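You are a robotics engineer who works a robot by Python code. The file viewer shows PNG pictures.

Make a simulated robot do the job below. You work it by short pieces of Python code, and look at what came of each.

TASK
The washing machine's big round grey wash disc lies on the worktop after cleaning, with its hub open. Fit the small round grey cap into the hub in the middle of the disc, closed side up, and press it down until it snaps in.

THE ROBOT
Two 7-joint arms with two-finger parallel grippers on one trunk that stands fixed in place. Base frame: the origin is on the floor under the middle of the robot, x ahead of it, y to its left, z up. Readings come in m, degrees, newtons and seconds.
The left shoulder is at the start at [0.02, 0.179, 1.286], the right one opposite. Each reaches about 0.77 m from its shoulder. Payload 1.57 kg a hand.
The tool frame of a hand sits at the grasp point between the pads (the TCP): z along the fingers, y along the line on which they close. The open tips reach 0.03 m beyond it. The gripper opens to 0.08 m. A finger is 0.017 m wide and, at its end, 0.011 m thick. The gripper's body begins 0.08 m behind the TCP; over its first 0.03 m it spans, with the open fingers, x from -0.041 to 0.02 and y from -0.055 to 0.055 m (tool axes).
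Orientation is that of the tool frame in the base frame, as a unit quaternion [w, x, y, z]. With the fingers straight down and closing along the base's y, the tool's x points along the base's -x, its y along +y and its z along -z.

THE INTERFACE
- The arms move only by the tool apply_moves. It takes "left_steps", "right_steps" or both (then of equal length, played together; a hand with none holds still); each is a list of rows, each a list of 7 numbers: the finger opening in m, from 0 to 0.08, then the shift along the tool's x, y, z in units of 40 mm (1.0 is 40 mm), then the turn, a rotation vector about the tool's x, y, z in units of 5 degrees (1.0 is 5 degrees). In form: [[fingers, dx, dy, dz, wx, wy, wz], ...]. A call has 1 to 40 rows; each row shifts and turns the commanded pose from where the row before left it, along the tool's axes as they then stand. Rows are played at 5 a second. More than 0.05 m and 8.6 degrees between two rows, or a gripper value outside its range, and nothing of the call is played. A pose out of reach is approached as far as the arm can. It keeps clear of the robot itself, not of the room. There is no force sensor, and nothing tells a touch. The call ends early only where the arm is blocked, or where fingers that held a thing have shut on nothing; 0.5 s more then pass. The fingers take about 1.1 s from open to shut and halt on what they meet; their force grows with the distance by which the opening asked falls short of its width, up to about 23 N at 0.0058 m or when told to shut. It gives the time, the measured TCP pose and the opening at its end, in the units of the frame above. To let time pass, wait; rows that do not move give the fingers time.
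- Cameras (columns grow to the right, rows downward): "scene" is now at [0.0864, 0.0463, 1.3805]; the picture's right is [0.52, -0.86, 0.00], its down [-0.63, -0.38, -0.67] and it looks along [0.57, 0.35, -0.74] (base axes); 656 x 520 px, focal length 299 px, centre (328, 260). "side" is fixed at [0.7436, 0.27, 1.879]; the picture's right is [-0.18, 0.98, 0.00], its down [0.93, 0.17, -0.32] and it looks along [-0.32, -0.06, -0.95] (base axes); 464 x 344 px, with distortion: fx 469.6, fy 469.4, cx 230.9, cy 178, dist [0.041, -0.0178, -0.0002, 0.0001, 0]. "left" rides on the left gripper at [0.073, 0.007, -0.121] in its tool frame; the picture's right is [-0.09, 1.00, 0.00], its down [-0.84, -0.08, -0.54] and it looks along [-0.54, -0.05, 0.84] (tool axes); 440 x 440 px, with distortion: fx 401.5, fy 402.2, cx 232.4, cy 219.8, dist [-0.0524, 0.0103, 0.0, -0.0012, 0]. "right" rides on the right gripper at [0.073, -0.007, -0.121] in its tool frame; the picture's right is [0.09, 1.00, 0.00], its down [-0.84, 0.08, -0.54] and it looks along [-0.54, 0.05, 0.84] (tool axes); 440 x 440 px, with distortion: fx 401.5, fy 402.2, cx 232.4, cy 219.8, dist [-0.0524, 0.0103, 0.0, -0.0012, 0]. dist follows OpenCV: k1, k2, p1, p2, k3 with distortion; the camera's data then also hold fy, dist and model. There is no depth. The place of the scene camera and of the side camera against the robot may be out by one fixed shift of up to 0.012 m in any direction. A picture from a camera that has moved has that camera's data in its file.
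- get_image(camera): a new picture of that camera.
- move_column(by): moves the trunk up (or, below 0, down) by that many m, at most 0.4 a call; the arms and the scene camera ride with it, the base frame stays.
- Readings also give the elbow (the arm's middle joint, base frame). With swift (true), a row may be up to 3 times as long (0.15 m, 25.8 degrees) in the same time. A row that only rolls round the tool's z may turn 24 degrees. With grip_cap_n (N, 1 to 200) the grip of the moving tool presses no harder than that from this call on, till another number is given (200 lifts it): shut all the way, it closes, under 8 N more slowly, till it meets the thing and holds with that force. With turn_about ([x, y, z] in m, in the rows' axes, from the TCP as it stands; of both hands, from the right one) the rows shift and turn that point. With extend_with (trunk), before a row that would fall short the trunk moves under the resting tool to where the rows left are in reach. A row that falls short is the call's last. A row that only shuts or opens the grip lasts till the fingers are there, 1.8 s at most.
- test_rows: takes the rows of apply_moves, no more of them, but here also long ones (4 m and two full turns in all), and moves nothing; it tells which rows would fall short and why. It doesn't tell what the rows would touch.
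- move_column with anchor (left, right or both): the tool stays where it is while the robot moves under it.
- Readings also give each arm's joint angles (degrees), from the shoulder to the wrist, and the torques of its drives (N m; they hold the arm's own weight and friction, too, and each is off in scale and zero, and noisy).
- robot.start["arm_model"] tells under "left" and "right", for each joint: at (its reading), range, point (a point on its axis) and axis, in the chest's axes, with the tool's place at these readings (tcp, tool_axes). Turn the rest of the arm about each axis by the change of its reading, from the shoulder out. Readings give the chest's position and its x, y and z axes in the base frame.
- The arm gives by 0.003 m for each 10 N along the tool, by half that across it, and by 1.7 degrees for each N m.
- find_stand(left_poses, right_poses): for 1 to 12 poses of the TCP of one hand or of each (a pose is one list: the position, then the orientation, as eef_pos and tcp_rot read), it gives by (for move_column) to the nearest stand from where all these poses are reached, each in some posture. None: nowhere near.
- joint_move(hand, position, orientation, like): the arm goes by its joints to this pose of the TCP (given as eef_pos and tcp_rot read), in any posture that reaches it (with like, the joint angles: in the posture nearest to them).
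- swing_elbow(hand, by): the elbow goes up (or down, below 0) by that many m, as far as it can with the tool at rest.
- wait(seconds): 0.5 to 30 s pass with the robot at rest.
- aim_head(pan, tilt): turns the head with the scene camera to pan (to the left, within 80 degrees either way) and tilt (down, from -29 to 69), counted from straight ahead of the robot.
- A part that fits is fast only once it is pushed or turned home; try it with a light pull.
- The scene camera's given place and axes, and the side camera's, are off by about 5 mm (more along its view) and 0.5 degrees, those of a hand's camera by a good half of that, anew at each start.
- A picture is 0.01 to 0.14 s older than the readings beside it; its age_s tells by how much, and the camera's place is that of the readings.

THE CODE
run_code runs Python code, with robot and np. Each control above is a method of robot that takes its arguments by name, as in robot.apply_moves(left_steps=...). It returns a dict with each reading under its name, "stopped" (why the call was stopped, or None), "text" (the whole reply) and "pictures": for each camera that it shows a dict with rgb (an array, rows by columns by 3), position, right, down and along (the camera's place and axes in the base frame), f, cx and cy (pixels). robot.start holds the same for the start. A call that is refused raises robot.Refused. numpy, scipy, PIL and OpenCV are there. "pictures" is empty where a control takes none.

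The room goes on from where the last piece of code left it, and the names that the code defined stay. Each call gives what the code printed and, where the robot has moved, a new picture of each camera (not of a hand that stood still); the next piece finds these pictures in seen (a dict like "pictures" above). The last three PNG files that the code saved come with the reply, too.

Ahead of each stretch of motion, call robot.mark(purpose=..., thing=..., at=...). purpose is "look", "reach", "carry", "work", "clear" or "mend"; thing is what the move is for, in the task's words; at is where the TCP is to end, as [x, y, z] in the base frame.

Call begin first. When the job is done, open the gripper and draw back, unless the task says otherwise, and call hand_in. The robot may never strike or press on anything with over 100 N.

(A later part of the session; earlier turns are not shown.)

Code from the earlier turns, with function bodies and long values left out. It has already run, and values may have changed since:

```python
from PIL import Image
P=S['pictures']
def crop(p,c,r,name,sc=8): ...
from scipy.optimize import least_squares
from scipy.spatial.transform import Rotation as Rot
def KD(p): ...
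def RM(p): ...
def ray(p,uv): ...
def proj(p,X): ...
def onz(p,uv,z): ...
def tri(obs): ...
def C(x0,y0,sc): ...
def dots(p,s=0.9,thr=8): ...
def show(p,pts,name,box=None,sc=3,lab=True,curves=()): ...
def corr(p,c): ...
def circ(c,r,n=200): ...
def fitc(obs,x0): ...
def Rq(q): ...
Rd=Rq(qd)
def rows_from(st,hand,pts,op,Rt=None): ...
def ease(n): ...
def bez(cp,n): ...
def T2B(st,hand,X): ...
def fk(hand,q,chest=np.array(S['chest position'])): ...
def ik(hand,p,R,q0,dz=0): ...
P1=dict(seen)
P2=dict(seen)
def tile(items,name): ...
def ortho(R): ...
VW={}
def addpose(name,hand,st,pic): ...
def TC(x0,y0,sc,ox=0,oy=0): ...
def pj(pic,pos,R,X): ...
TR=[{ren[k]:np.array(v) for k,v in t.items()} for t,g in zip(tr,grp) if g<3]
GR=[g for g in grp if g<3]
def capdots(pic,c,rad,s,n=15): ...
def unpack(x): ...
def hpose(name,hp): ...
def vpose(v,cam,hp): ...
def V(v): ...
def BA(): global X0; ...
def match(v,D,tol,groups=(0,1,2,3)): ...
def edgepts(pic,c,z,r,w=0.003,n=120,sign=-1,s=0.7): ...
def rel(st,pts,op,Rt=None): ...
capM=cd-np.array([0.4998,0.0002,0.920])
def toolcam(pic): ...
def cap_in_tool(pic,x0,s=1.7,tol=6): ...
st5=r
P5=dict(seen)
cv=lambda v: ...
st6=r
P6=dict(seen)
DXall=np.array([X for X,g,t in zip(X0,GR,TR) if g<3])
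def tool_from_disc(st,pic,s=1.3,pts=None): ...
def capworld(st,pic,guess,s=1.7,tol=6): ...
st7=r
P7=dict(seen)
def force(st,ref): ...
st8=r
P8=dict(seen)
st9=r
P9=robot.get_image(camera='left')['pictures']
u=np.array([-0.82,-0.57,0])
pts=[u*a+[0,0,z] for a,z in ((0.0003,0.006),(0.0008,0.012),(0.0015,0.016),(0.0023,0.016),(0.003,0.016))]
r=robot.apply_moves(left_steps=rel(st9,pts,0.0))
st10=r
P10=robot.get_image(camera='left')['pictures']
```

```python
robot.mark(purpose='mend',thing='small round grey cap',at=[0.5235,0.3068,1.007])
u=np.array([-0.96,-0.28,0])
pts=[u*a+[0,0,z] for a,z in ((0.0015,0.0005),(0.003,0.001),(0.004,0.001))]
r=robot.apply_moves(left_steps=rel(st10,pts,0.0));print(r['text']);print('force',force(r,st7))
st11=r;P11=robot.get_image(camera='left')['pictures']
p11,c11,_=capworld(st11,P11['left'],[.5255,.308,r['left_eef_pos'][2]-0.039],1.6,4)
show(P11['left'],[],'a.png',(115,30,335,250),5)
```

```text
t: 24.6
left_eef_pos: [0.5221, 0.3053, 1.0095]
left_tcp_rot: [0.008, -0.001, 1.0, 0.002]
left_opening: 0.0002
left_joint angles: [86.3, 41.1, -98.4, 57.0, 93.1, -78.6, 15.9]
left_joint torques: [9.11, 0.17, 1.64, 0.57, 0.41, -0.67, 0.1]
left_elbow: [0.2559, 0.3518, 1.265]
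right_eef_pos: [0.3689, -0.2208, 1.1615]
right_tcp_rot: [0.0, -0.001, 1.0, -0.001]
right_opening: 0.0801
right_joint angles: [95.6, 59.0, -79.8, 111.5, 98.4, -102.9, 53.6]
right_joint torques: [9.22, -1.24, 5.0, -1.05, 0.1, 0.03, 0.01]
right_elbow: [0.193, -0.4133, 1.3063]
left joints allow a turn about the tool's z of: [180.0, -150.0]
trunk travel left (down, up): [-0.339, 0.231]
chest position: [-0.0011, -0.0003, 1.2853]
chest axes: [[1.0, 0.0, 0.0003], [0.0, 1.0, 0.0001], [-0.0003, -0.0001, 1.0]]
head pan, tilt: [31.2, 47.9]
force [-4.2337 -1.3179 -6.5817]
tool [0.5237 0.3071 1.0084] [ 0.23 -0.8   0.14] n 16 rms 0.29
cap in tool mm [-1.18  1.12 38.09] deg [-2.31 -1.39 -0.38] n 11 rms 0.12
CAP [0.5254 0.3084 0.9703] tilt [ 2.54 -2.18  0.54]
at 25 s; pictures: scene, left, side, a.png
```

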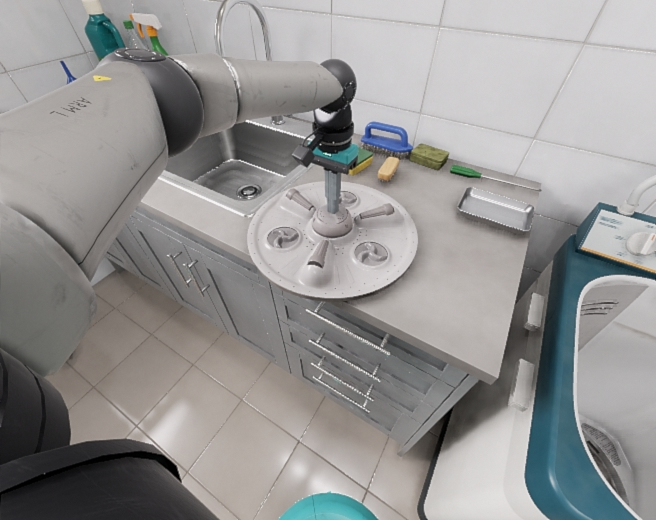

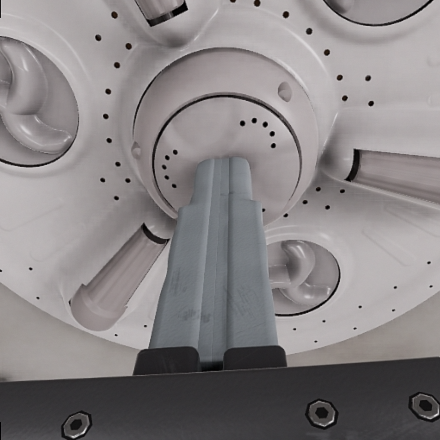

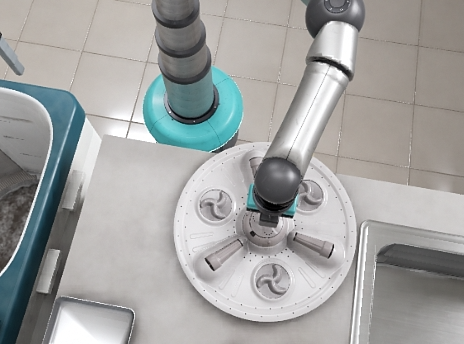

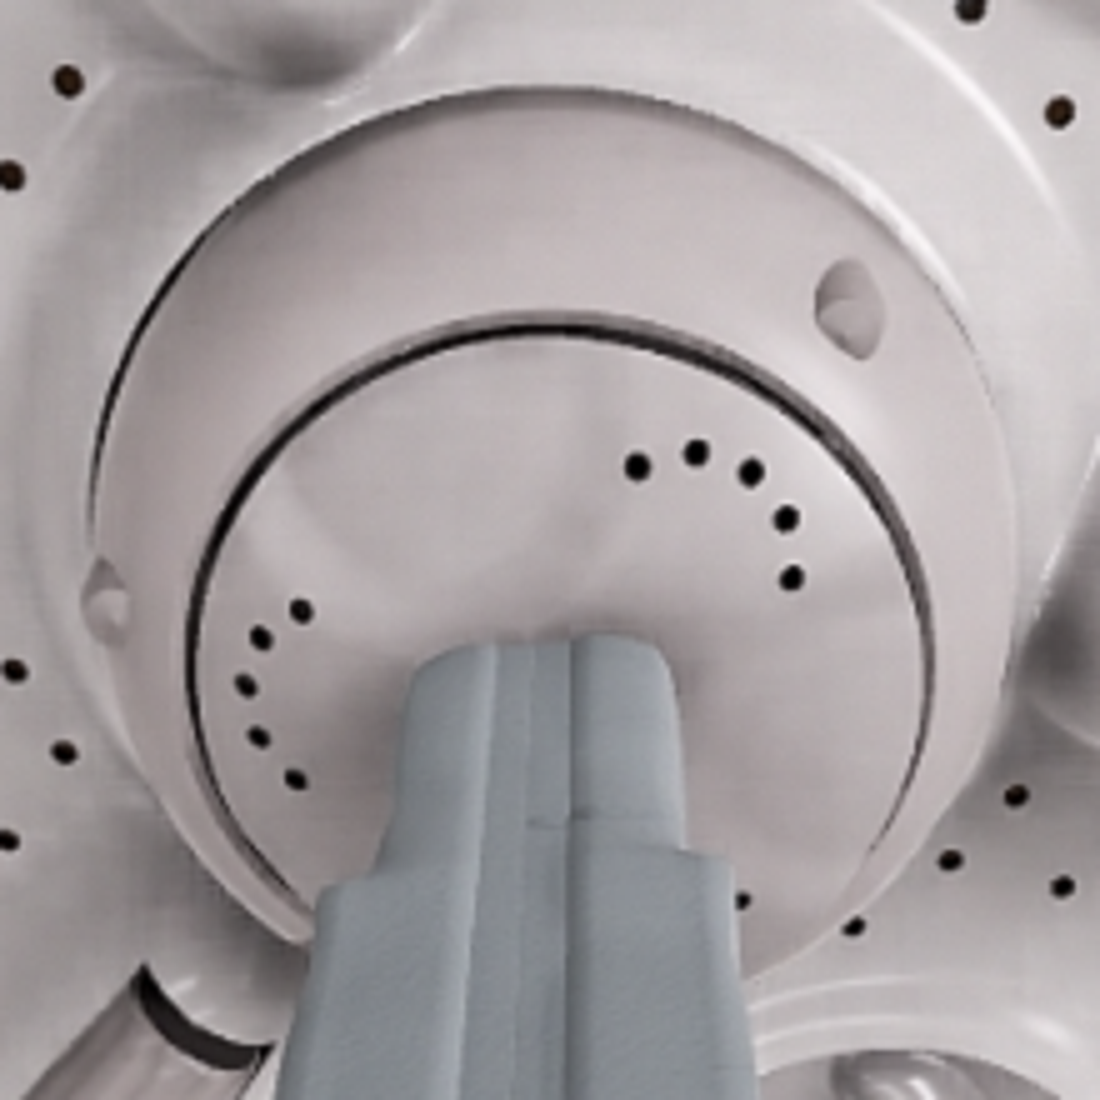

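```python
def cent(pic,uv,R=5):
    g=pic['rgb'].astype(float).mean(2);uv=np.array(uv,float)
    for it in range(3):
        x0,y0=int(round(uv[0])),int(round(uv[1]))
        if min(x0,y0)<R+1 or max(x0,y0)>438-R: return None
        yy,xx=np.mgrid[y0-R:y0+R+1,x0-R:x0+R+1];w=g[y0-R:y0+R+1,x0-R:x0+R+1];rr=np.hypot(xx-uv[0],yy-uv[1])
        ring=w[(rr>R-1)&(rr<R+.5)];bg=np.median(ring);m=np.clip((bg-w)/(bg-w.min()+1e-6)-0.2,0,0.6)*(rr<R-.8)
        if m.sum()==0: return None
        uv=np.array([(m*xx).sum(),(m*yy).sum()])/m.sum()
    return uv if (bg-w.min()>50 and ring.std()<12) else None
def pnp(pic,M,x0,R0,s):
    q=toolcam(pic);D=dots(pic,s,10)
    pr=lambda x:pj(q,q['position'],RM(q),(Rot.from_rotvec(x[3:])*R0).apply(M)+x[:3]);x=np.r_[x0,0,0,0]
    u=pr(x);d=np.linalg.norm(u[:,None]-D[None,:,:2],axis=2);o=[cent(pic,D[j,:2]) if d[i,j]<2.5 else None for i,j in enumerate(d.argmin(1))]
    ok=np.array([a is not None for a in o]);U=np.array([a for a in o if a is not None])
    f=least_squares(lambda x:(pr(x)[ok]-U).ravel(),x,x_scale=[.001]*3+[.01]*3,loss='soft_l1',f_scale=.3)
    return f.x[:3],Rot.from_rotvec(f.x[3:])*R0,ok.sum(),f.fun.std()
import io,contextlib
def fine(st,pic,gz=0.9697):
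    with contextlib.redirect_stdout(io.StringIO()):
        p,R=tool_from_disc(st,pic)
    H=np.array([0.5255,0.3081,0.9678])
    td,Rdk,n,e=pnp(pic,DXall-H,R.inv().apply(H-p),R.inv(),1.3)
    tc,Rc,n2,e2=pnp(pic,capM,td+Rdk.apply([0,0,gz-H[2]]),Rdk,1.6)
    print('cap rel hub mm',np.round(Rdk.inv().apply(tc-td)*1000,2),'tilt',np.round(np.degrees((Rdk.inv()*Rc).as_rotvec()),2),'| tcp rel hub',np.round(Rdk.inv().apply(-td)*1000,2),n,round(e,2),n2,round(e2,2))
fine(st6,P6['left'],.975)
for st,pp in((st7,P7),(st8,P8),(st9,P9),(st10,P10),(st11,P11)): fine(st,pp['left'])
def enh(p,x0,y0,w,sc,lo,hi):
    I=np.array(Image.fromarray(p['rgb']).crop((x0,y0,x0+w,y0+w)).resize((w*sc,w*sc),Image.LANCZOS)).astype(float)
    return (np.clip((I-lo)/(hi-lo),0,1)*255).astype(np.uint8)
Image.fromarray(np.vstack([np.hstack([enh(P['left'],216,181,70,9,50,190),enh(P['side'],246,201,42,15,60,210)]),np.hstack([enh(P['scene'],312,193,42,15,30,190),enh(P2['scene'],312,193,42,15,30,190)])])).save('a.png')
Image.fromarray(np.vstack([np.hstack([enh(P['left'],0,168,42,15,60,170),enh(P1['right'],385,178,42,15,30,190)]),np.hstack([enh(P5['left'],230,90,70,9,120,210),enh(P5['scene'],310,185,42,15,30,190)])])).save('b.png')
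```

```text
cap rel hub mm [0.24 0.44 7.69] tilt [-0.04  0.17  0.04] | tcp rel hub [ 0.47  0.43 31.84] 28 0.23 12 0.09
cap rel hub mm [0.04 0.37 2.09] tilt [ 2.18 -2.28  0.21] | tcp rel hub [ 0.16  0.5  54.78] 31 0.21 12 0.08
cap rel hub mm [0.38 0.24 1.63] tilt [ 1.92 -2.48  0.15] | tcp rel hub [-0.3   0.45 40.55] 27 0.22 10 0.06
cap rel hub mm [0.44 0.14 1.74] tilt [ 1.84 -2.52  0.14] | tcp rel hub [-0.42  0.3  40.55] 26 0.22 10 0.07
cap rel hub mm [0.44 0.2  1.74] tilt [ 1.77 -2.5   0.13] | tcp rel hub [-0.13  0.25 40.61] 28 0.2 10 0.07
cap rel hub mm [0.03 0.25 2.54] tilt [ 2.68 -2.13  0.54] | tcp rel hub [-1.65 -1.03 40.61] 29 0.21 11 0.09
at 25 s; pictures: a.png, b.png
```

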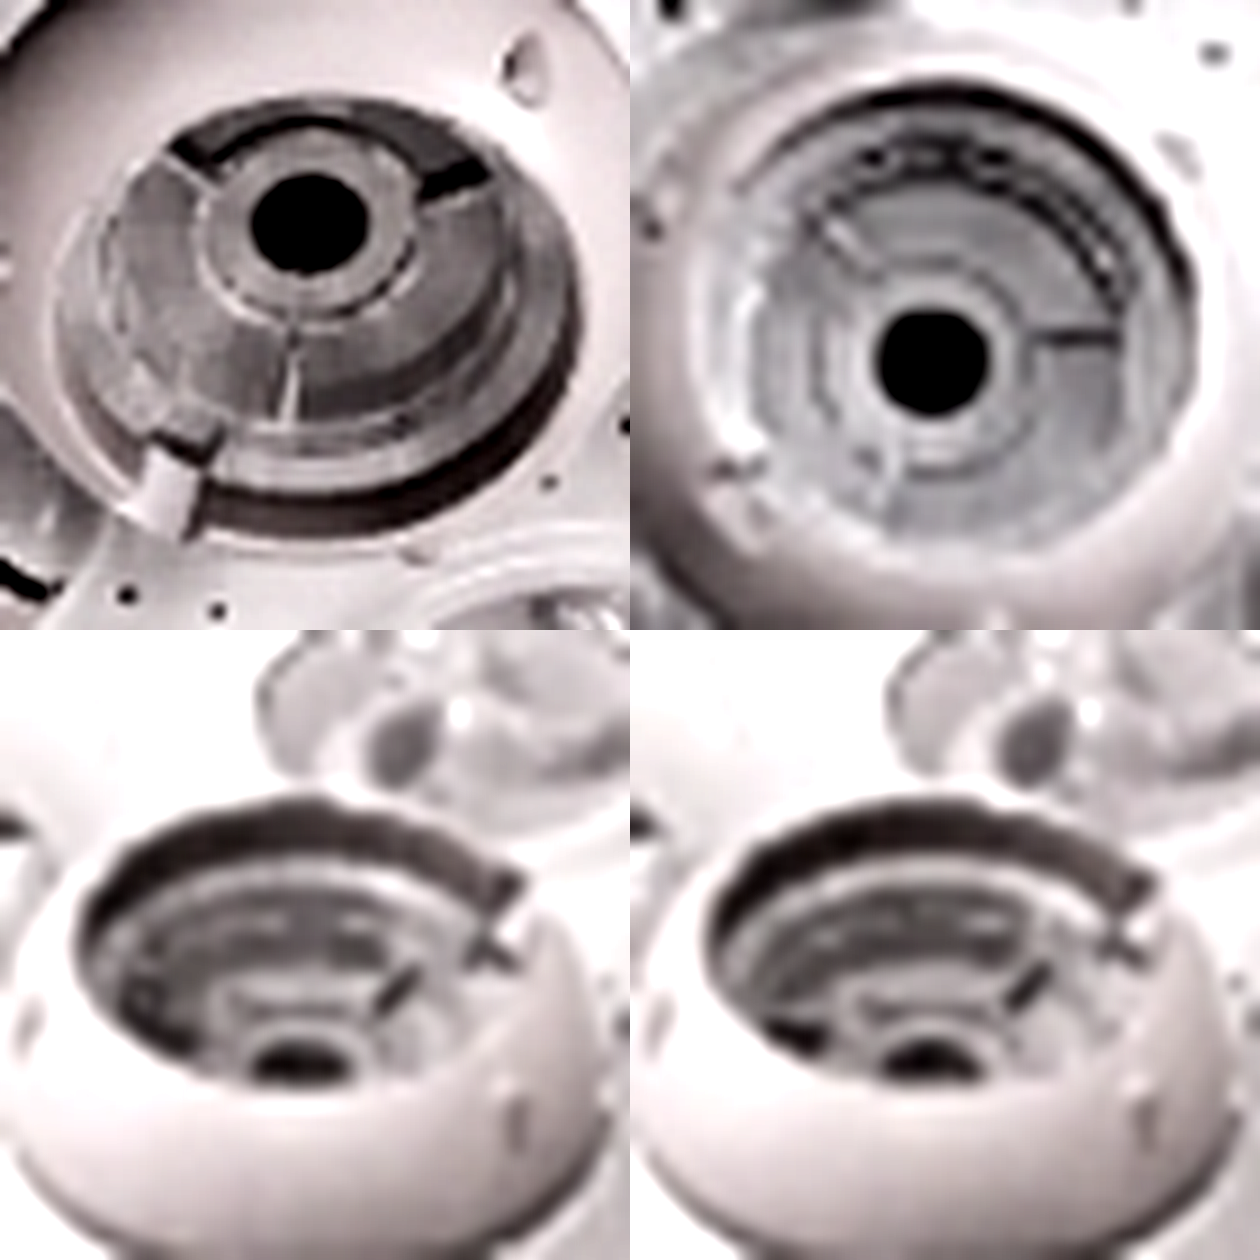

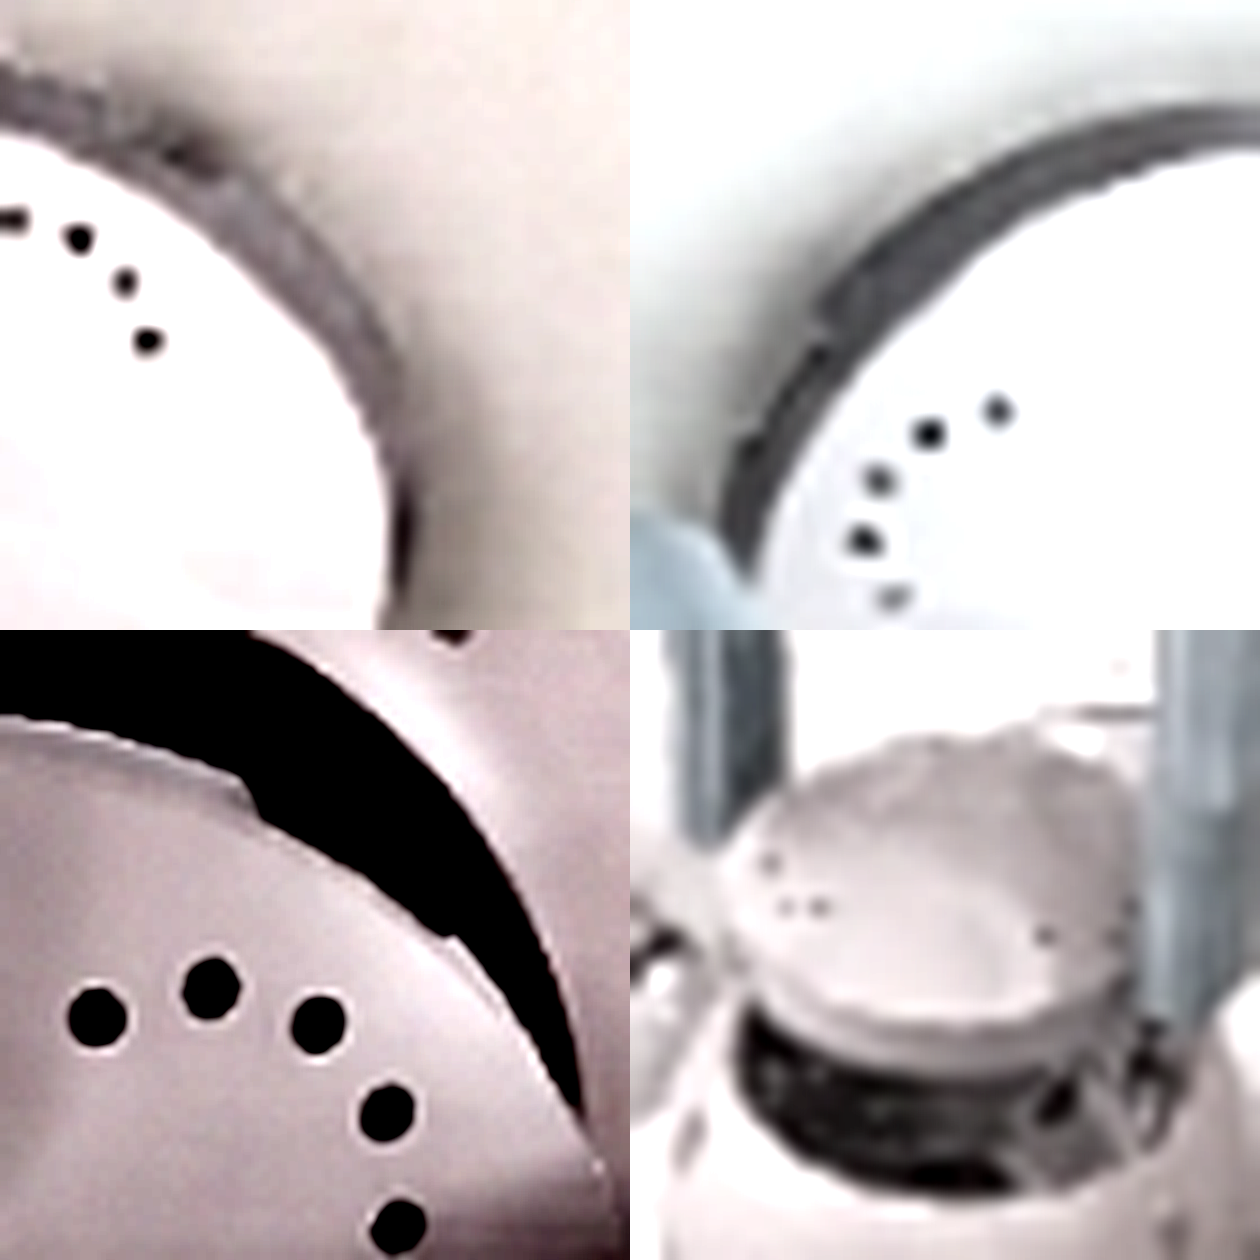

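```python
# symmetric cap model fitted on close views (L3, L4, L6) plus far views
idx=[i for i,g in enumerate(GR) if g==3]
def symm(m):
    a0,r0_,r1,r2,d1,d2,z0,z1,z2=m;out=[]
    for k in range(3):
        for rr,dd,zz in ((r2,-d2,z2),(r1,-d1,z1),(r0_,0,z0),(r1,d1,z1),(r2,d2,z2)):
            a=a0+k*2*np.pi/3+dd;out.append([rr*np.cos(a),rr*np.sin(a),zz])
    return np.array(out)
Vs={v:V(v) for v in VW}
def fm(x):
    M=symm(x[:9])+[x[9],x[10],0.920];r=[]
    for j,i in enumerate(idx):
        for v,uv in TR[i].items(): r+=list(proj(Vs[v],M[j])[0]-uv)
    return np.array(r)
f=least_squares(fm,[np.radians(-101),.0272,.0263,.0237,.17,.33,.003,.0033,.0042,.4999,.0002],x_scale=[.03,.001,.001,.001,.03,.03,.001,.001,.001,.001,.001],loss='soft_l1',f_scale=.3)
print(f.x,f.fun.std());capM_old=capM;capM=symm(f.x[:9]);capFull=capM.copy()
for sel,name in ((np.arange(15),'all'),(np.r_[0:5,10:15],'ten')):
    capM=capFull[sel];print(name)
    fine(st5,P5['left'],1.001);fine(st6,P6['left'],.975)
    for st,pp in((st7,P7),(st8,P8),(st9,P9),(st10,P10),(st11,P11)): fine(st,pp['left'])
capM=capFull
Image.fromarray(np.vstack([np.hstack([enh(P7['side'],246,201,42,15,40,210),enh(seen['side'],246,201,42,15,40,210)]),np.hstack([enh(P7['scene'],312,195,42,15,60,210),enh(seen['scene'],312,195,42,15,60,210)])])).save('a.png')
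```

```text
[-1.7644  0.0272  0.0263  0.0238  0.1775  0.3409  0.0028  0.0032  0.0041
  0.4999  0.0002] 0.09251982375312925
all
Traceback (most recent call last):
  File "code31", line 20, in <module>
    fine(st5,P5['left'],1.001);fine(st6,P6['left'],.975)
    ~~~~^^^^^^^^^^^^^^^^^^^^^^
  File "code30", line 25, in fine
    tc,Rc,n2,e2=pnp(pic,capM,td+Rdk.apply([0,0,gz-H[2]]),Rdk,1.6)
                ~~~^^^^^^^^^^^^^^^^^^^^^^^^^^^^^^^^^^^^^^^^^^^^^^
  File "code30", line 17, in pnp
    f=least_squares(lambda x:(pr(x)[ok]-U).ravel(),x,x_scale=[.001]*3+[.01]*3,loss='soft_l1',f_scale=.3)
  File "code30", line 17, in <lambda>
    f=least_squares(lambda x:(pr(x)[ok]-U).ravel(),x,x_scale=[.001]*3+[.01]*3,loss='soft_l1',f_scale=.3)
                              ~~~~~~~~~^~
ValueError: operands could not be broadcast together with shapes (0,2) (0,)
at 25 s; pictures: none, as the robot has not moved
```

```python
for sel,name in ((np.arange(15),'all'),(np.r_[0:5,10:15],'ten')):
    capM=capFull[sel];print(name)
    fine(st6,P6['left'],.975)
    for st,pp in((st7,P7),(st8,P8),(st9,P9),(st10,P10),(st11,P11)): fine(st,pp['left'])
capM=capFull
Image.fromarray(np.vstack([np.hstack([enh(P7['side'],246,201,42,15,40,210),enh(seen['side'],246,201,42,15,40,210)]),np.hstack([enh(P7['scene'],312,195,42,15,60,210),enh(seen['scene'],312,195,42,15,60,210)])])).save('a.png')
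```

```text
all
cap rel hub mm [0.36 0.43 7.65] tilt [-0.16 -0.04  0.02] | tcp rel hub [ 0.47  0.43 31.84] 28 0.23 12 0.07
cap rel hub mm [0.15 0.35 2.05] tilt [ 2.03 -2.48  0.18] | tcp rel hub [ 0.16  0.5  54.78] 31 0.21 12 0.08
cap rel hub mm [0.47 0.23 1.64] tilt [ 1.82 -2.68  0.12] | tcp rel hub [-0.3   0.45 40.55] 27 0.22 10 0.06
cap rel hub mm [0.54 0.14 1.75] tilt [ 1.75 -2.72  0.12] | tcp rel hub [-0.42  0.3  40.55] 26 0.22 10 0.08
cap rel hub mm [0.53 0.19 1.76] tilt [ 1.68 -2.67  0.12] | tcp rel hub [-0.13  0.25 40.61] 28 0.2 10 0.07
cap rel hub mm [0.16 0.23 2.5 ] tilt [ 2.52 -2.38  0.49] | tcp rel hub [-1.65 -1.03 40.61] 29 0.21 11 0.09
ten
cap rel hub mm [0.44 0.36 7.44] tilt [-0.51 -0.05 -0.13] | tcp rel hub [ 0.47  0.43 31.84] 28 0.23 7 0.06
cap rel hub mm [0.28 0.29 1.76] tilt [ 1.63 -2.76  0.03] | tcp rel hub [ 0.16  0.5  54.78] 31 0.21 10 0.05
cap rel hub mm [0.47 0.23 1.64] tilt [ 1.82 -2.68  0.12] | tcp rel hub [-0.3   0.45 40.55] 27 0.22 10 0.06
cap rel hub mm [0.54 0.14 1.75] tilt [ 1.75 -2.72  0.12] | tcp rel hub [-0.42  0.3  40.55] 26 0.22 10 0.08
cap rel hub mm [0.53 0.19 1.76] tilt [ 1.68 -2.67  0.12] | tcp rel hub [-0.13  0.25 40.61] 28 0.2 10 0.07
cap rel hub mm [0.35 0.14 2.08] tilt [ 1.94 -2.53  0.27] | tcp rel hub [-1.65 -1.03 40.61] 29 0.21 10 0.05
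at 25 s; pictures: a.png
```

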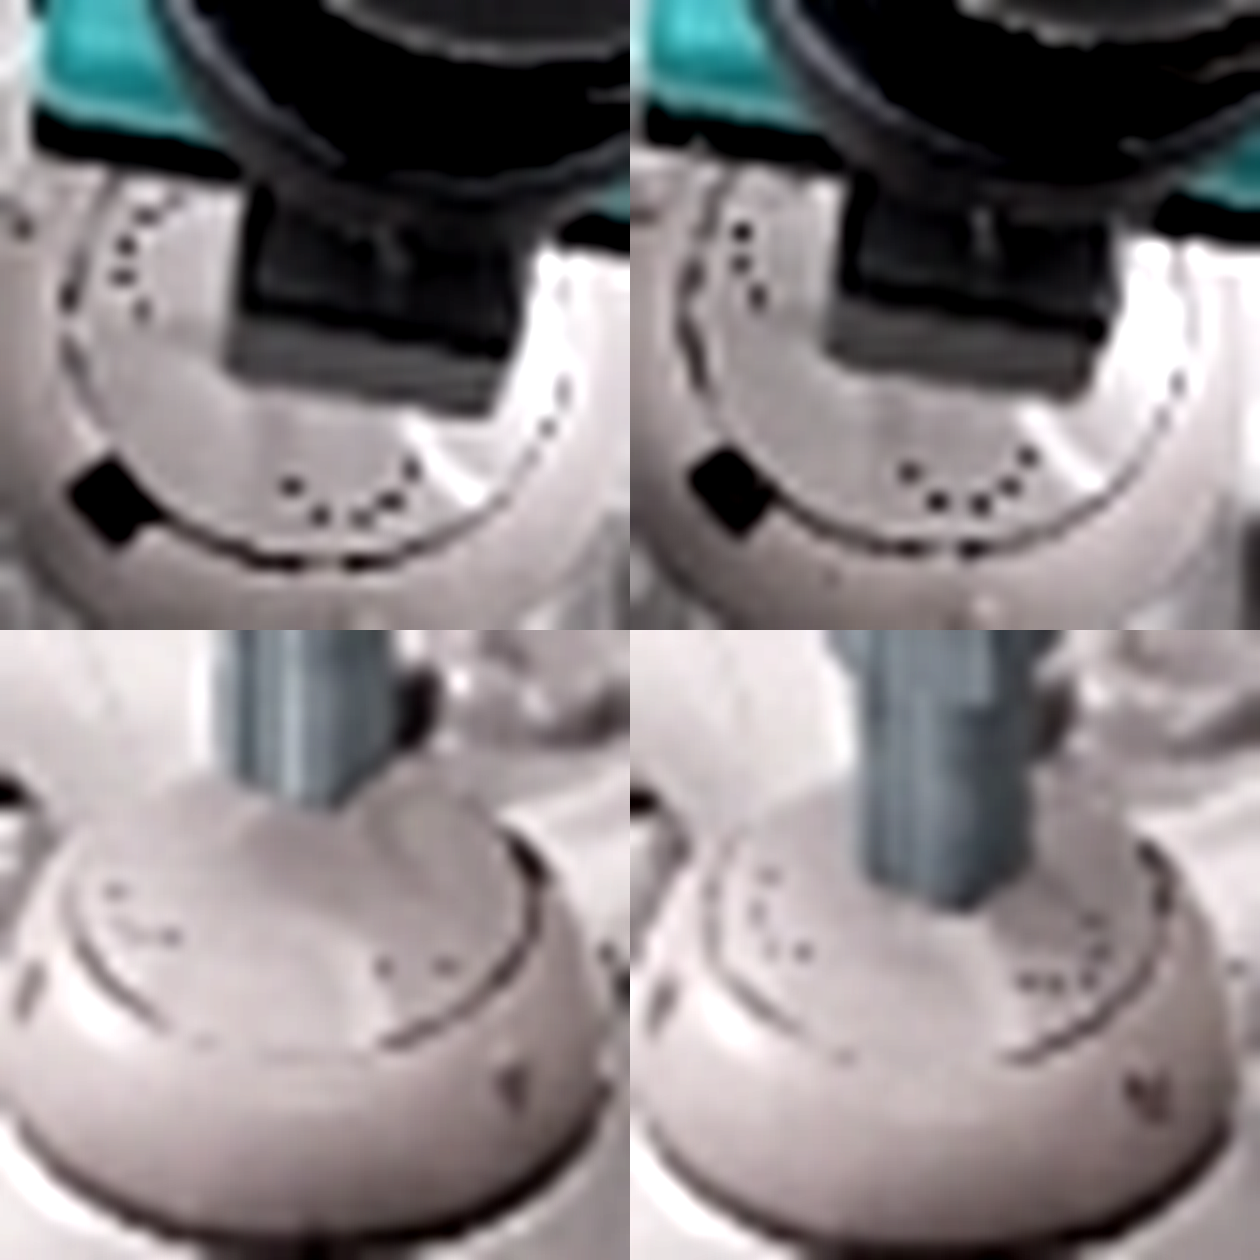

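```python
def disc_shift(pic):
    q=V('side');q=dict(q,rgb=pic['rgb']);D=dots(q,.9,4);x=np.zeros(3);H=np.array([0.5255,0.3081,0])
    pr=lambda x:proj(q,Rot.from_rotvec([0,0,x[2]]).apply(DXall-H)+H+[x[0],x[1],0])
    for tol in (3,1.5,.8):
        d=np.linalg.norm(pr(x)[:,None]-D[None,:,:2],axis=2);j=d.argmin(1);ok=d.min(1)<tol
        x=least_squares(lambda x:(pr(x)-D[j,:2])[ok].ravel(),x,x_scale=[.001,.001,.01],loss='soft_l1',f_scale=.3).x
    print('disc shift mm,deg',np.round(x*[1000,1000,57.3],2),ok.sum());return x
disc_shift(P7['side']);ds=disc_shift(seen['side'])
Hn=np.array([0.5255+ds[0],0.3081+ds[1],0])
CMD={'left_eef_pos':np.array([0.5192,0.3055,1.0044]),'left_tcp_rot':st7['left_tcp_rot']}
def go(pts,op,Rt=None,extra=(),**kw):
    Rt=Rq(CMD['left_tcp_rot']) if Rt is None else Rt
    rows=rows_from(CMD,'left',pts,op,Rt)+list(extra)
    r=robot.apply_moves(left_steps=rows,**kw)
    q=Rt.as_quat();CMD.update(left_eef_pos=np.array(pts[-1]),left_tcp_rot=[q[3],q[0],q[1],q[2]])
    print('t',r['t'],'stopped',r['stopped'],r['left_eef_pos'],r['left_tcp_rot'],r['left_opening'],'cmd',CMD['left_eef_pos'],'force',np.round(force(r,st7),1));return r
w=np.array([np.cos(np.radians(35)),np.sin(np.radians(35)),0]);Z=np.array([0,0,1.])
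R35=Rot.from_euler('z',35,degrees=True)*Rd
pts=[Hn+w*a+Z*z for a,z in ((-0.003,1.011),(0.005,1.014),(0.02,1.014),(0.035,1.012),(0.043,1.007),(0.0445,1.002),(0.0445,0.9995))]
robot.mark(purpose='mend',thing='raised edge of the small round grey cap',at=[float(a) for a in Hn+w*0.039+Z*0.999])
r=go(pts,0.0,R35)
```

```text
disc shift mm,deg [0.02 0.01 0.01] 61
disc shift mm,deg [-1.45 -1.56 -0.08] 60
t 26.3 stopped None [0.5572, 0.3311, 1.0057] [0.0, -0.217, 0.976, 0.0] 0.0002 cmd [0.5605 0.3321 0.9995] force [-0.5  0.6  3.3]
at 26 s; pictures: scene, left, side
```

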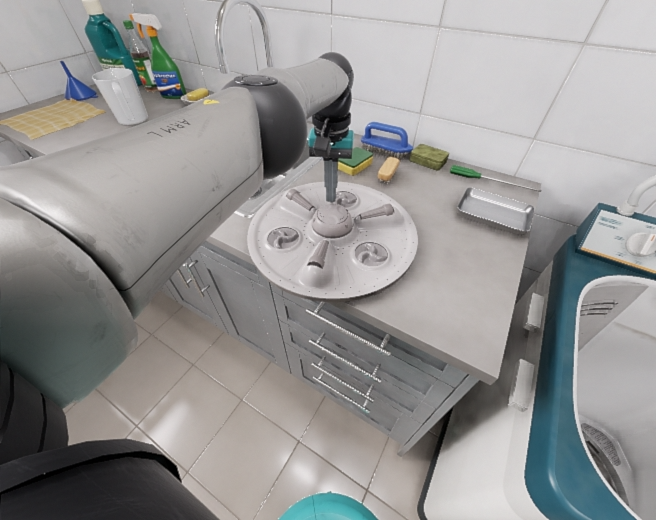

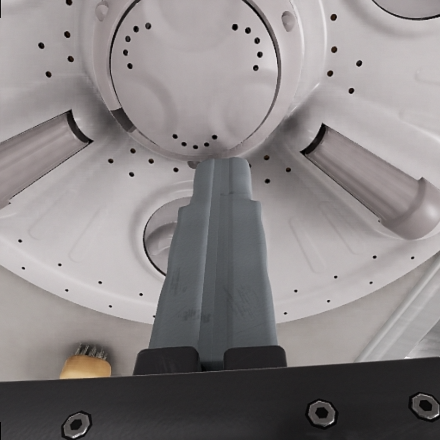

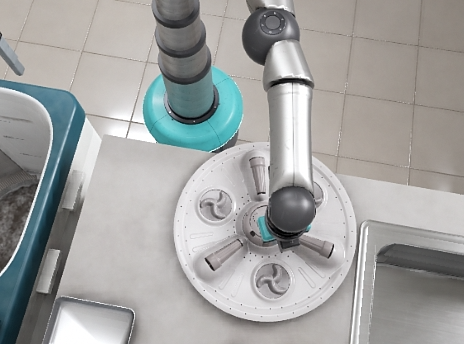

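```python
print(r['text']);st12=r;P12=dict(seen)
def shifted(st): return dict(st,left_eef_pos=np.array(st['left_eef_pos'])-[ds[0],ds[1],0])
fine(shifted(st12),P12['left'])
show(P12['left'],[],'a.png',(85,0,305,220),5)
for a in (0.041,0.039,0.037):
    print(a,robot.test_rows(left_steps=rows_from(st12,'left',[Hn+w*a+Z*0.999],0.0,Rq(st12['left_tcp_rot'])))['text'])
```

```text
t: 26.3
left_eef_pos: [0.5572, 0.3311, 1.0057]
left_tcp_rot: [0.0, -0.217, 0.976, 0.0]
left_opening: 0.0002
left_joint angles: [82.6, 21.1, -89.7, 11.4, 91.0, -82.8, 15.3]
left_joint torques: [15.65, 0.03, 0.43, 0.19, -0.21, -0.11, 0.1]
left_elbow: [0.2993, 0.2557, 1.25]
left hand out of reach, approached as far as the arm can: row 6 (row 6: the arm is stretched; short by 0.006 m and 5.0 degrees)
right_eef_pos: [0.3698, -0.2206, 1.1615]
right_tcp_rot: [0.0, -0.001, 1.0, -0.001]
right_opening: 0.0801
right_joint angles: [95.5, 59.1, -79.9, 111.6, 98.3, -102.7, 53.6]
right_joint torques: [9.11, -0.85, 5.06, -1.17, 0.16, 0.04, 0.01]
right_elbow: [0.1923, -0.4167, 1.3073]
left joints allow a turn about the tool's z of: [190.0, -160.0]
trunk travel left (down, up): [-0.339, 0.231]
chest position: [-0.0003, 0.0016, 1.2865]
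chest axes: [[1.0, 0.0, 0.0001], [0.0, 1.0, -0.0003], [-0.0001, 0.0003, 1.0]]
head pan, tilt: [31.2, 47.9]
cap rel hub mm [0.27 0.07 2.04] tilt [ 1.96 -2.83  0.24] | tcp rel hub [33.48 23.99 38.94] 19 0.24 13 0.07
0.041 every row is in reach
0.039 every row is in reach
0.037 every row is in reach
at 26 s; pictures: scene, side, a.png
```

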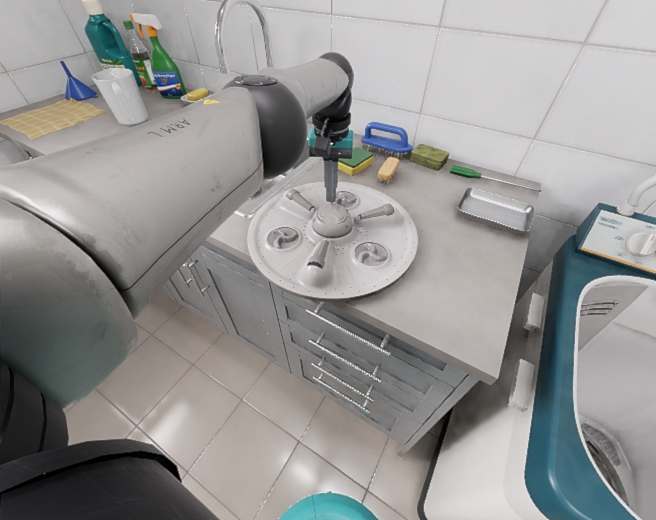

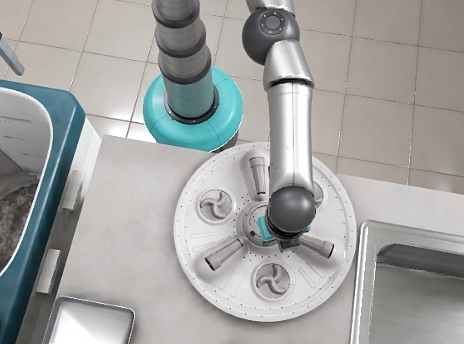

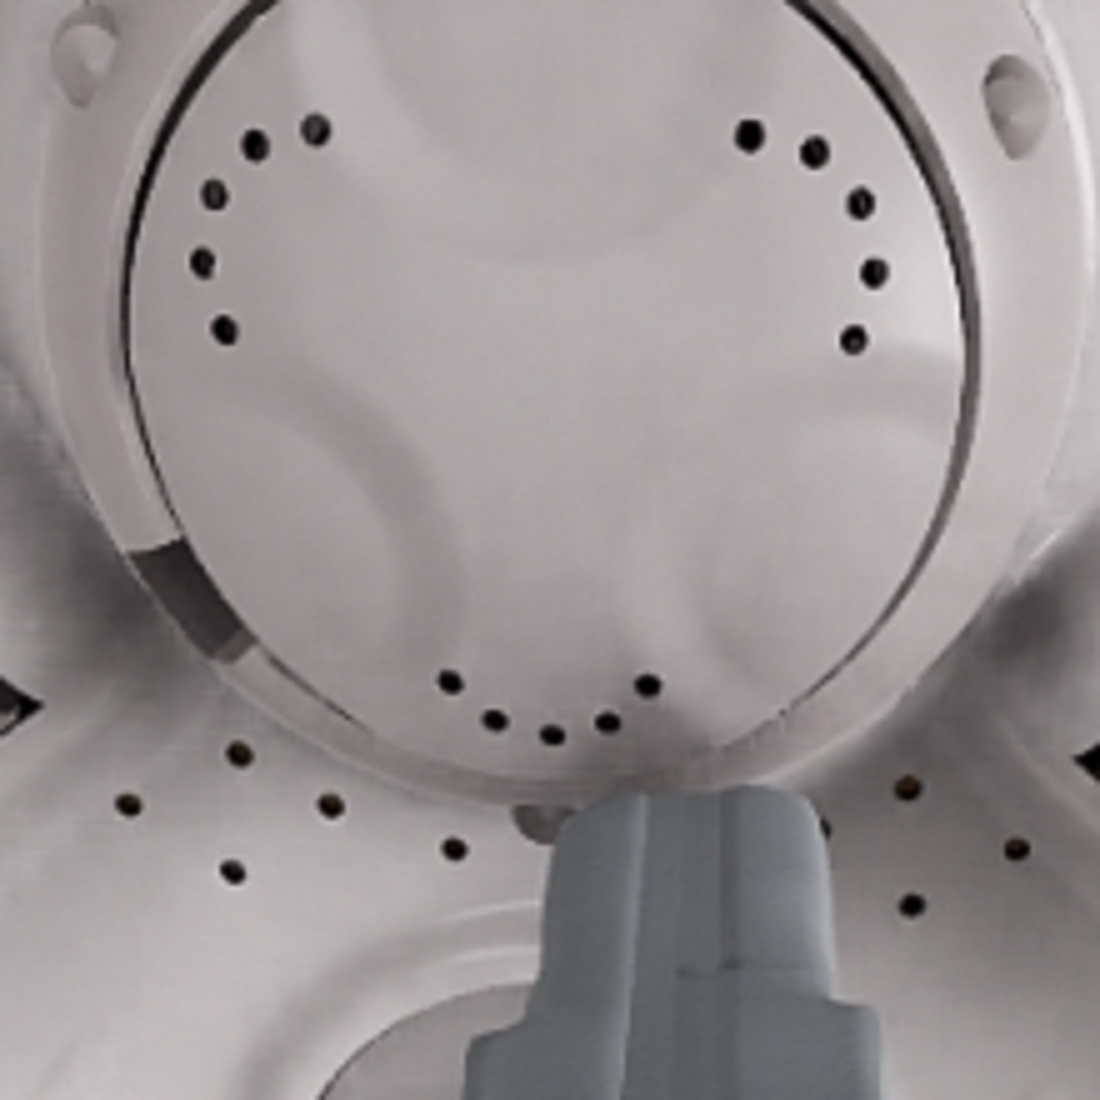

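```python
CMD.update(left_eef_pos=Hn+np.array([0.03348,0.02399,0.9678+0.0389]),left_tcp_rot=st12['left_tcp_rot'])
Rp=Rot.from_euler('z',32,degrees=True)*Rot.from_euler('y',-2,degrees=True)*Rd
print(Rp.apply([0,0,1]))
pts=[Hn+w*a+Z*z for a,z in ((0.0415,1.0055),(0.0422,1.0025),(0.0422,0.9997))]
t=robot.test_rows(left_steps=rows_from(CMD,'left',pts,0.0,Rp))['text'];print(t)
if 'every row' in t:
    robot.mark(purpose='mend',thing='raised edge of the small round grey cap',at=[float(a) for a in Hn+w*0.038+Z*0.999])
    r=go(pts,0.0,Rp);st13=r;P13=robot.get_image(camera='left')['pictures'];fine(shifted(st13),P13['left']);print(r['left_joint angles'])
```

```text
[ 0.0296  0.0185 -0.9994]
every row is in reach
t 27.3 stopped None [0.5572, 0.3307, 0.9989] [0.016, -0.275, 0.961, 0.008] 0.0002 cmd [0.5586 0.3307 0.9997] force [-0.7  1.1  1.9]
cap rel hub mm [0.26 0.24 2.1 ] tilt [ 1.8  -2.99  0.19] | tcp rel hub [34.54 24.33 32.16] 14 0.17 14 0.06
[82.3, 28.2, -91.5, 27.0, 90.1, -80.0, 30.9]
at 27 s; pictures: scene, left, side
```

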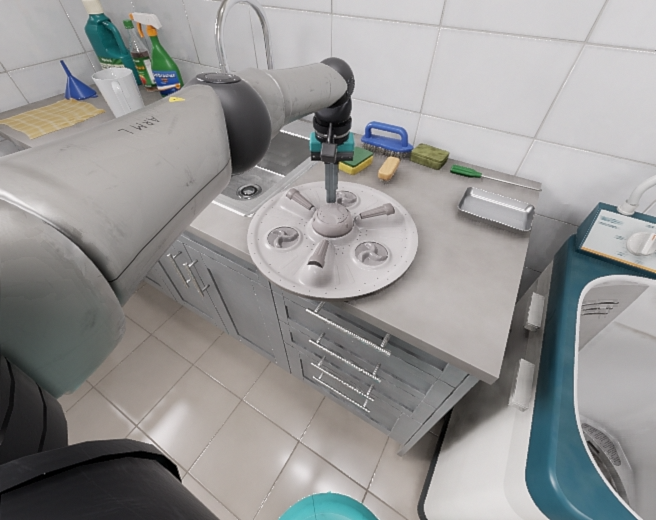

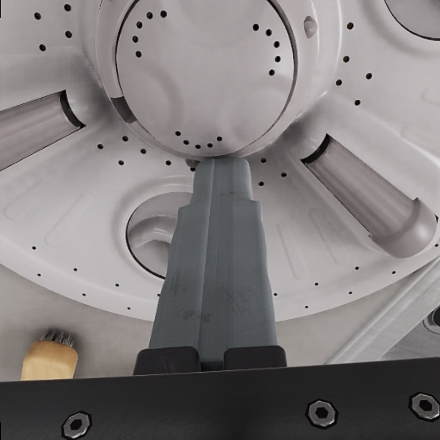

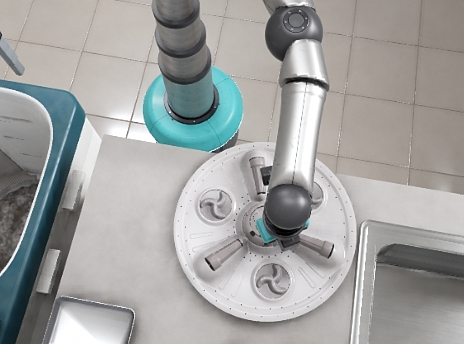

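```python
pts=[Hn+w*a+Z*z for a,z in ((0.0405,0.9993),(0.039,0.9992),(0.038,0.9992))]
r=go(pts,0.0);st14=r;P14=robot.get_image(camera='left')['pictures']
ds2=disc_shift(robot.get_image(camera='side')['pictures']['side'])
fine(shifted(st14),P14['left'],0.9685)
show(P14['left'],[],'a.png',(95,0,315,220),5)
```

```text
t 28.0 stopped None [0.5575, 0.3293, 0.9998] [0.016, -0.279, 0.96, 0.006] 0.0002 cmd [0.5552 0.3283 0.9992] force [-2.5  0.3  0.6]
disc shift mm,deg [-1.85 -1.94 -0.07] 57
cap rel hub mm [0.28 0.05 2.15] tilt [ 2.12 -3.07  0.27] | tcp rel hub [32.67 21.89 32.09] 15 0.24 10 0.04
at 28 s; pictures: scene, side, a.png
```

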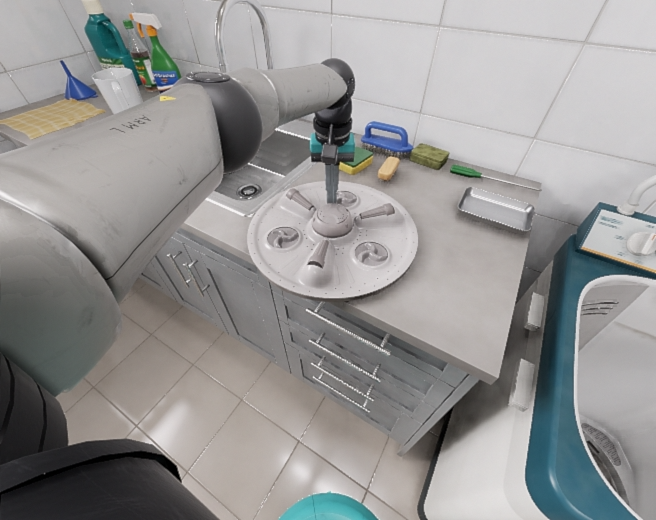

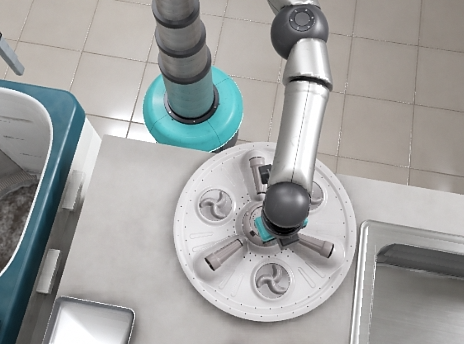

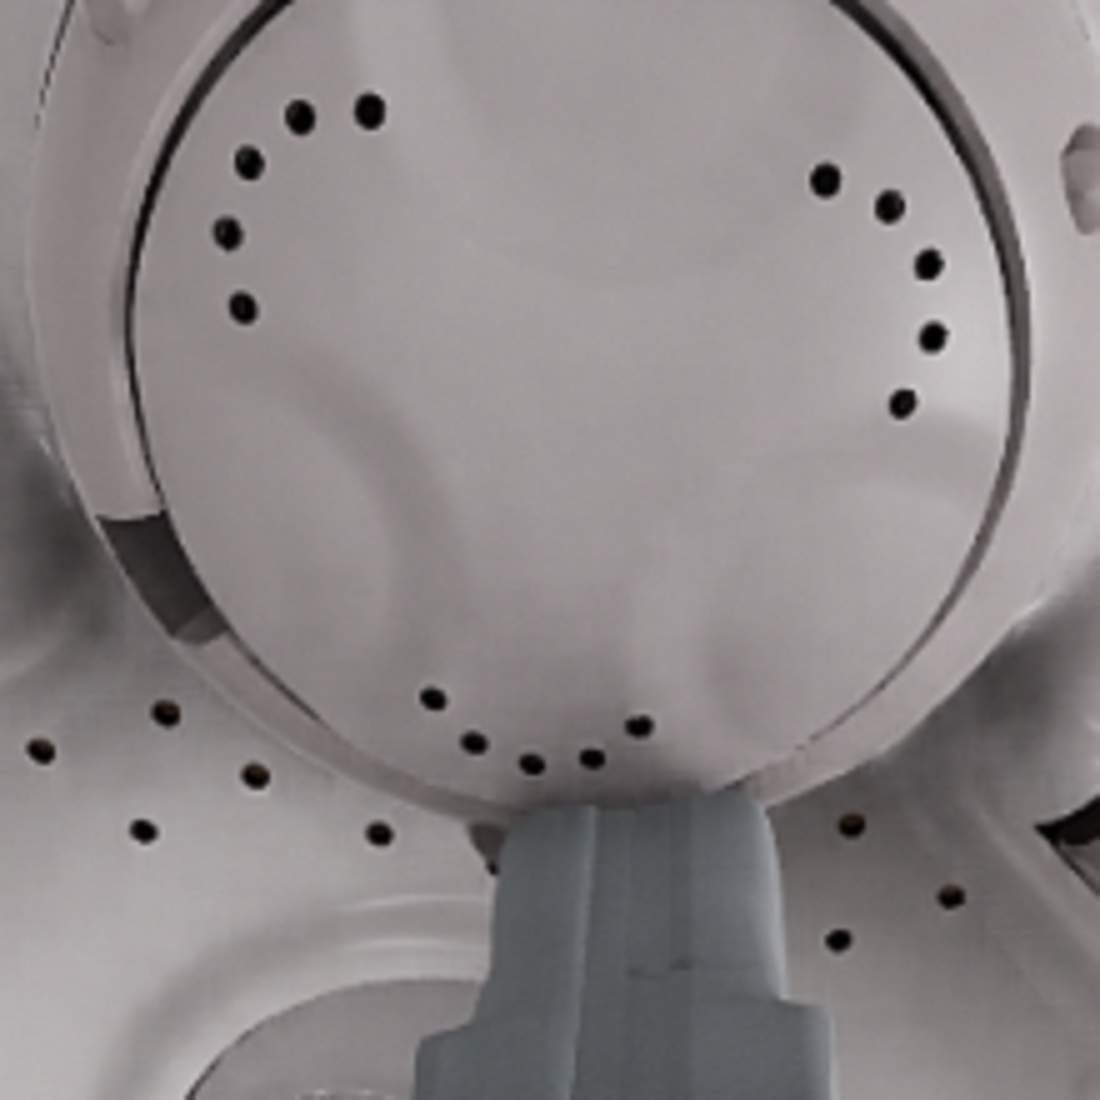

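```python
ds=ds2;Hn=np.array([0.5255+ds[0],0.3081+ds[1],0])
pts=[Hn+w*a+Z*z for a,z in ((0.0408,1.0005),(0.0405,1.006),(0.035,1.0105),(0.028,1.0105),(0.0264,1.007),(0.0256,1.003),(0.0246,0.999),(0.0236,0.995),(0.0226,0.991),(0.0218,0.988),(0.0218,0.988))]
t=robot.test_rows(left_steps=rows_from(CMD,'left',pts,0.0,Rp))['text'];print(t)
if 'every row' in t:
    robot.mark(purpose='work',thing='raised side of the small round grey cap',at=[float(a) for a in Hn+w*0.0264+Z*1.004])
    r=go(pts,0.0);st15=r;P15=robot.get_image(camera='left')['pictures'];print(r['left_joint torques'])
    ds2=disc_shift(robot.get_image(camera='side')['pictures']['side'])
    show(P15['left'],[],'a.png',(100,0,320,220),5)
    fine(shifted(st15),P15['left'],0.9685)
```

```text
every row is in reach
t 30.3 stopped None [0.5456, 0.3211, 1.0072] [0.027, -0.28, 0.96, 0.005] 0.0002 cmd [0.5415 0.3187 0.988 ] force [ -4.1  -6.5 -32.6]
[-4.58, -3.33, -2.68, 2.11, 1.43, -0.8, 0.08]
disc shift mm,deg [-1.86 -1.93 -0.07] 59
cap rel hub mm [0.3  0.01 1.8 ] tilt [ 1.88 -2.64  0.26] | tcp rel hub [21.49 14.92 39.63] 20 0.55 10 0.06
at 30 s; pictures: scene, left, side, a.png
```

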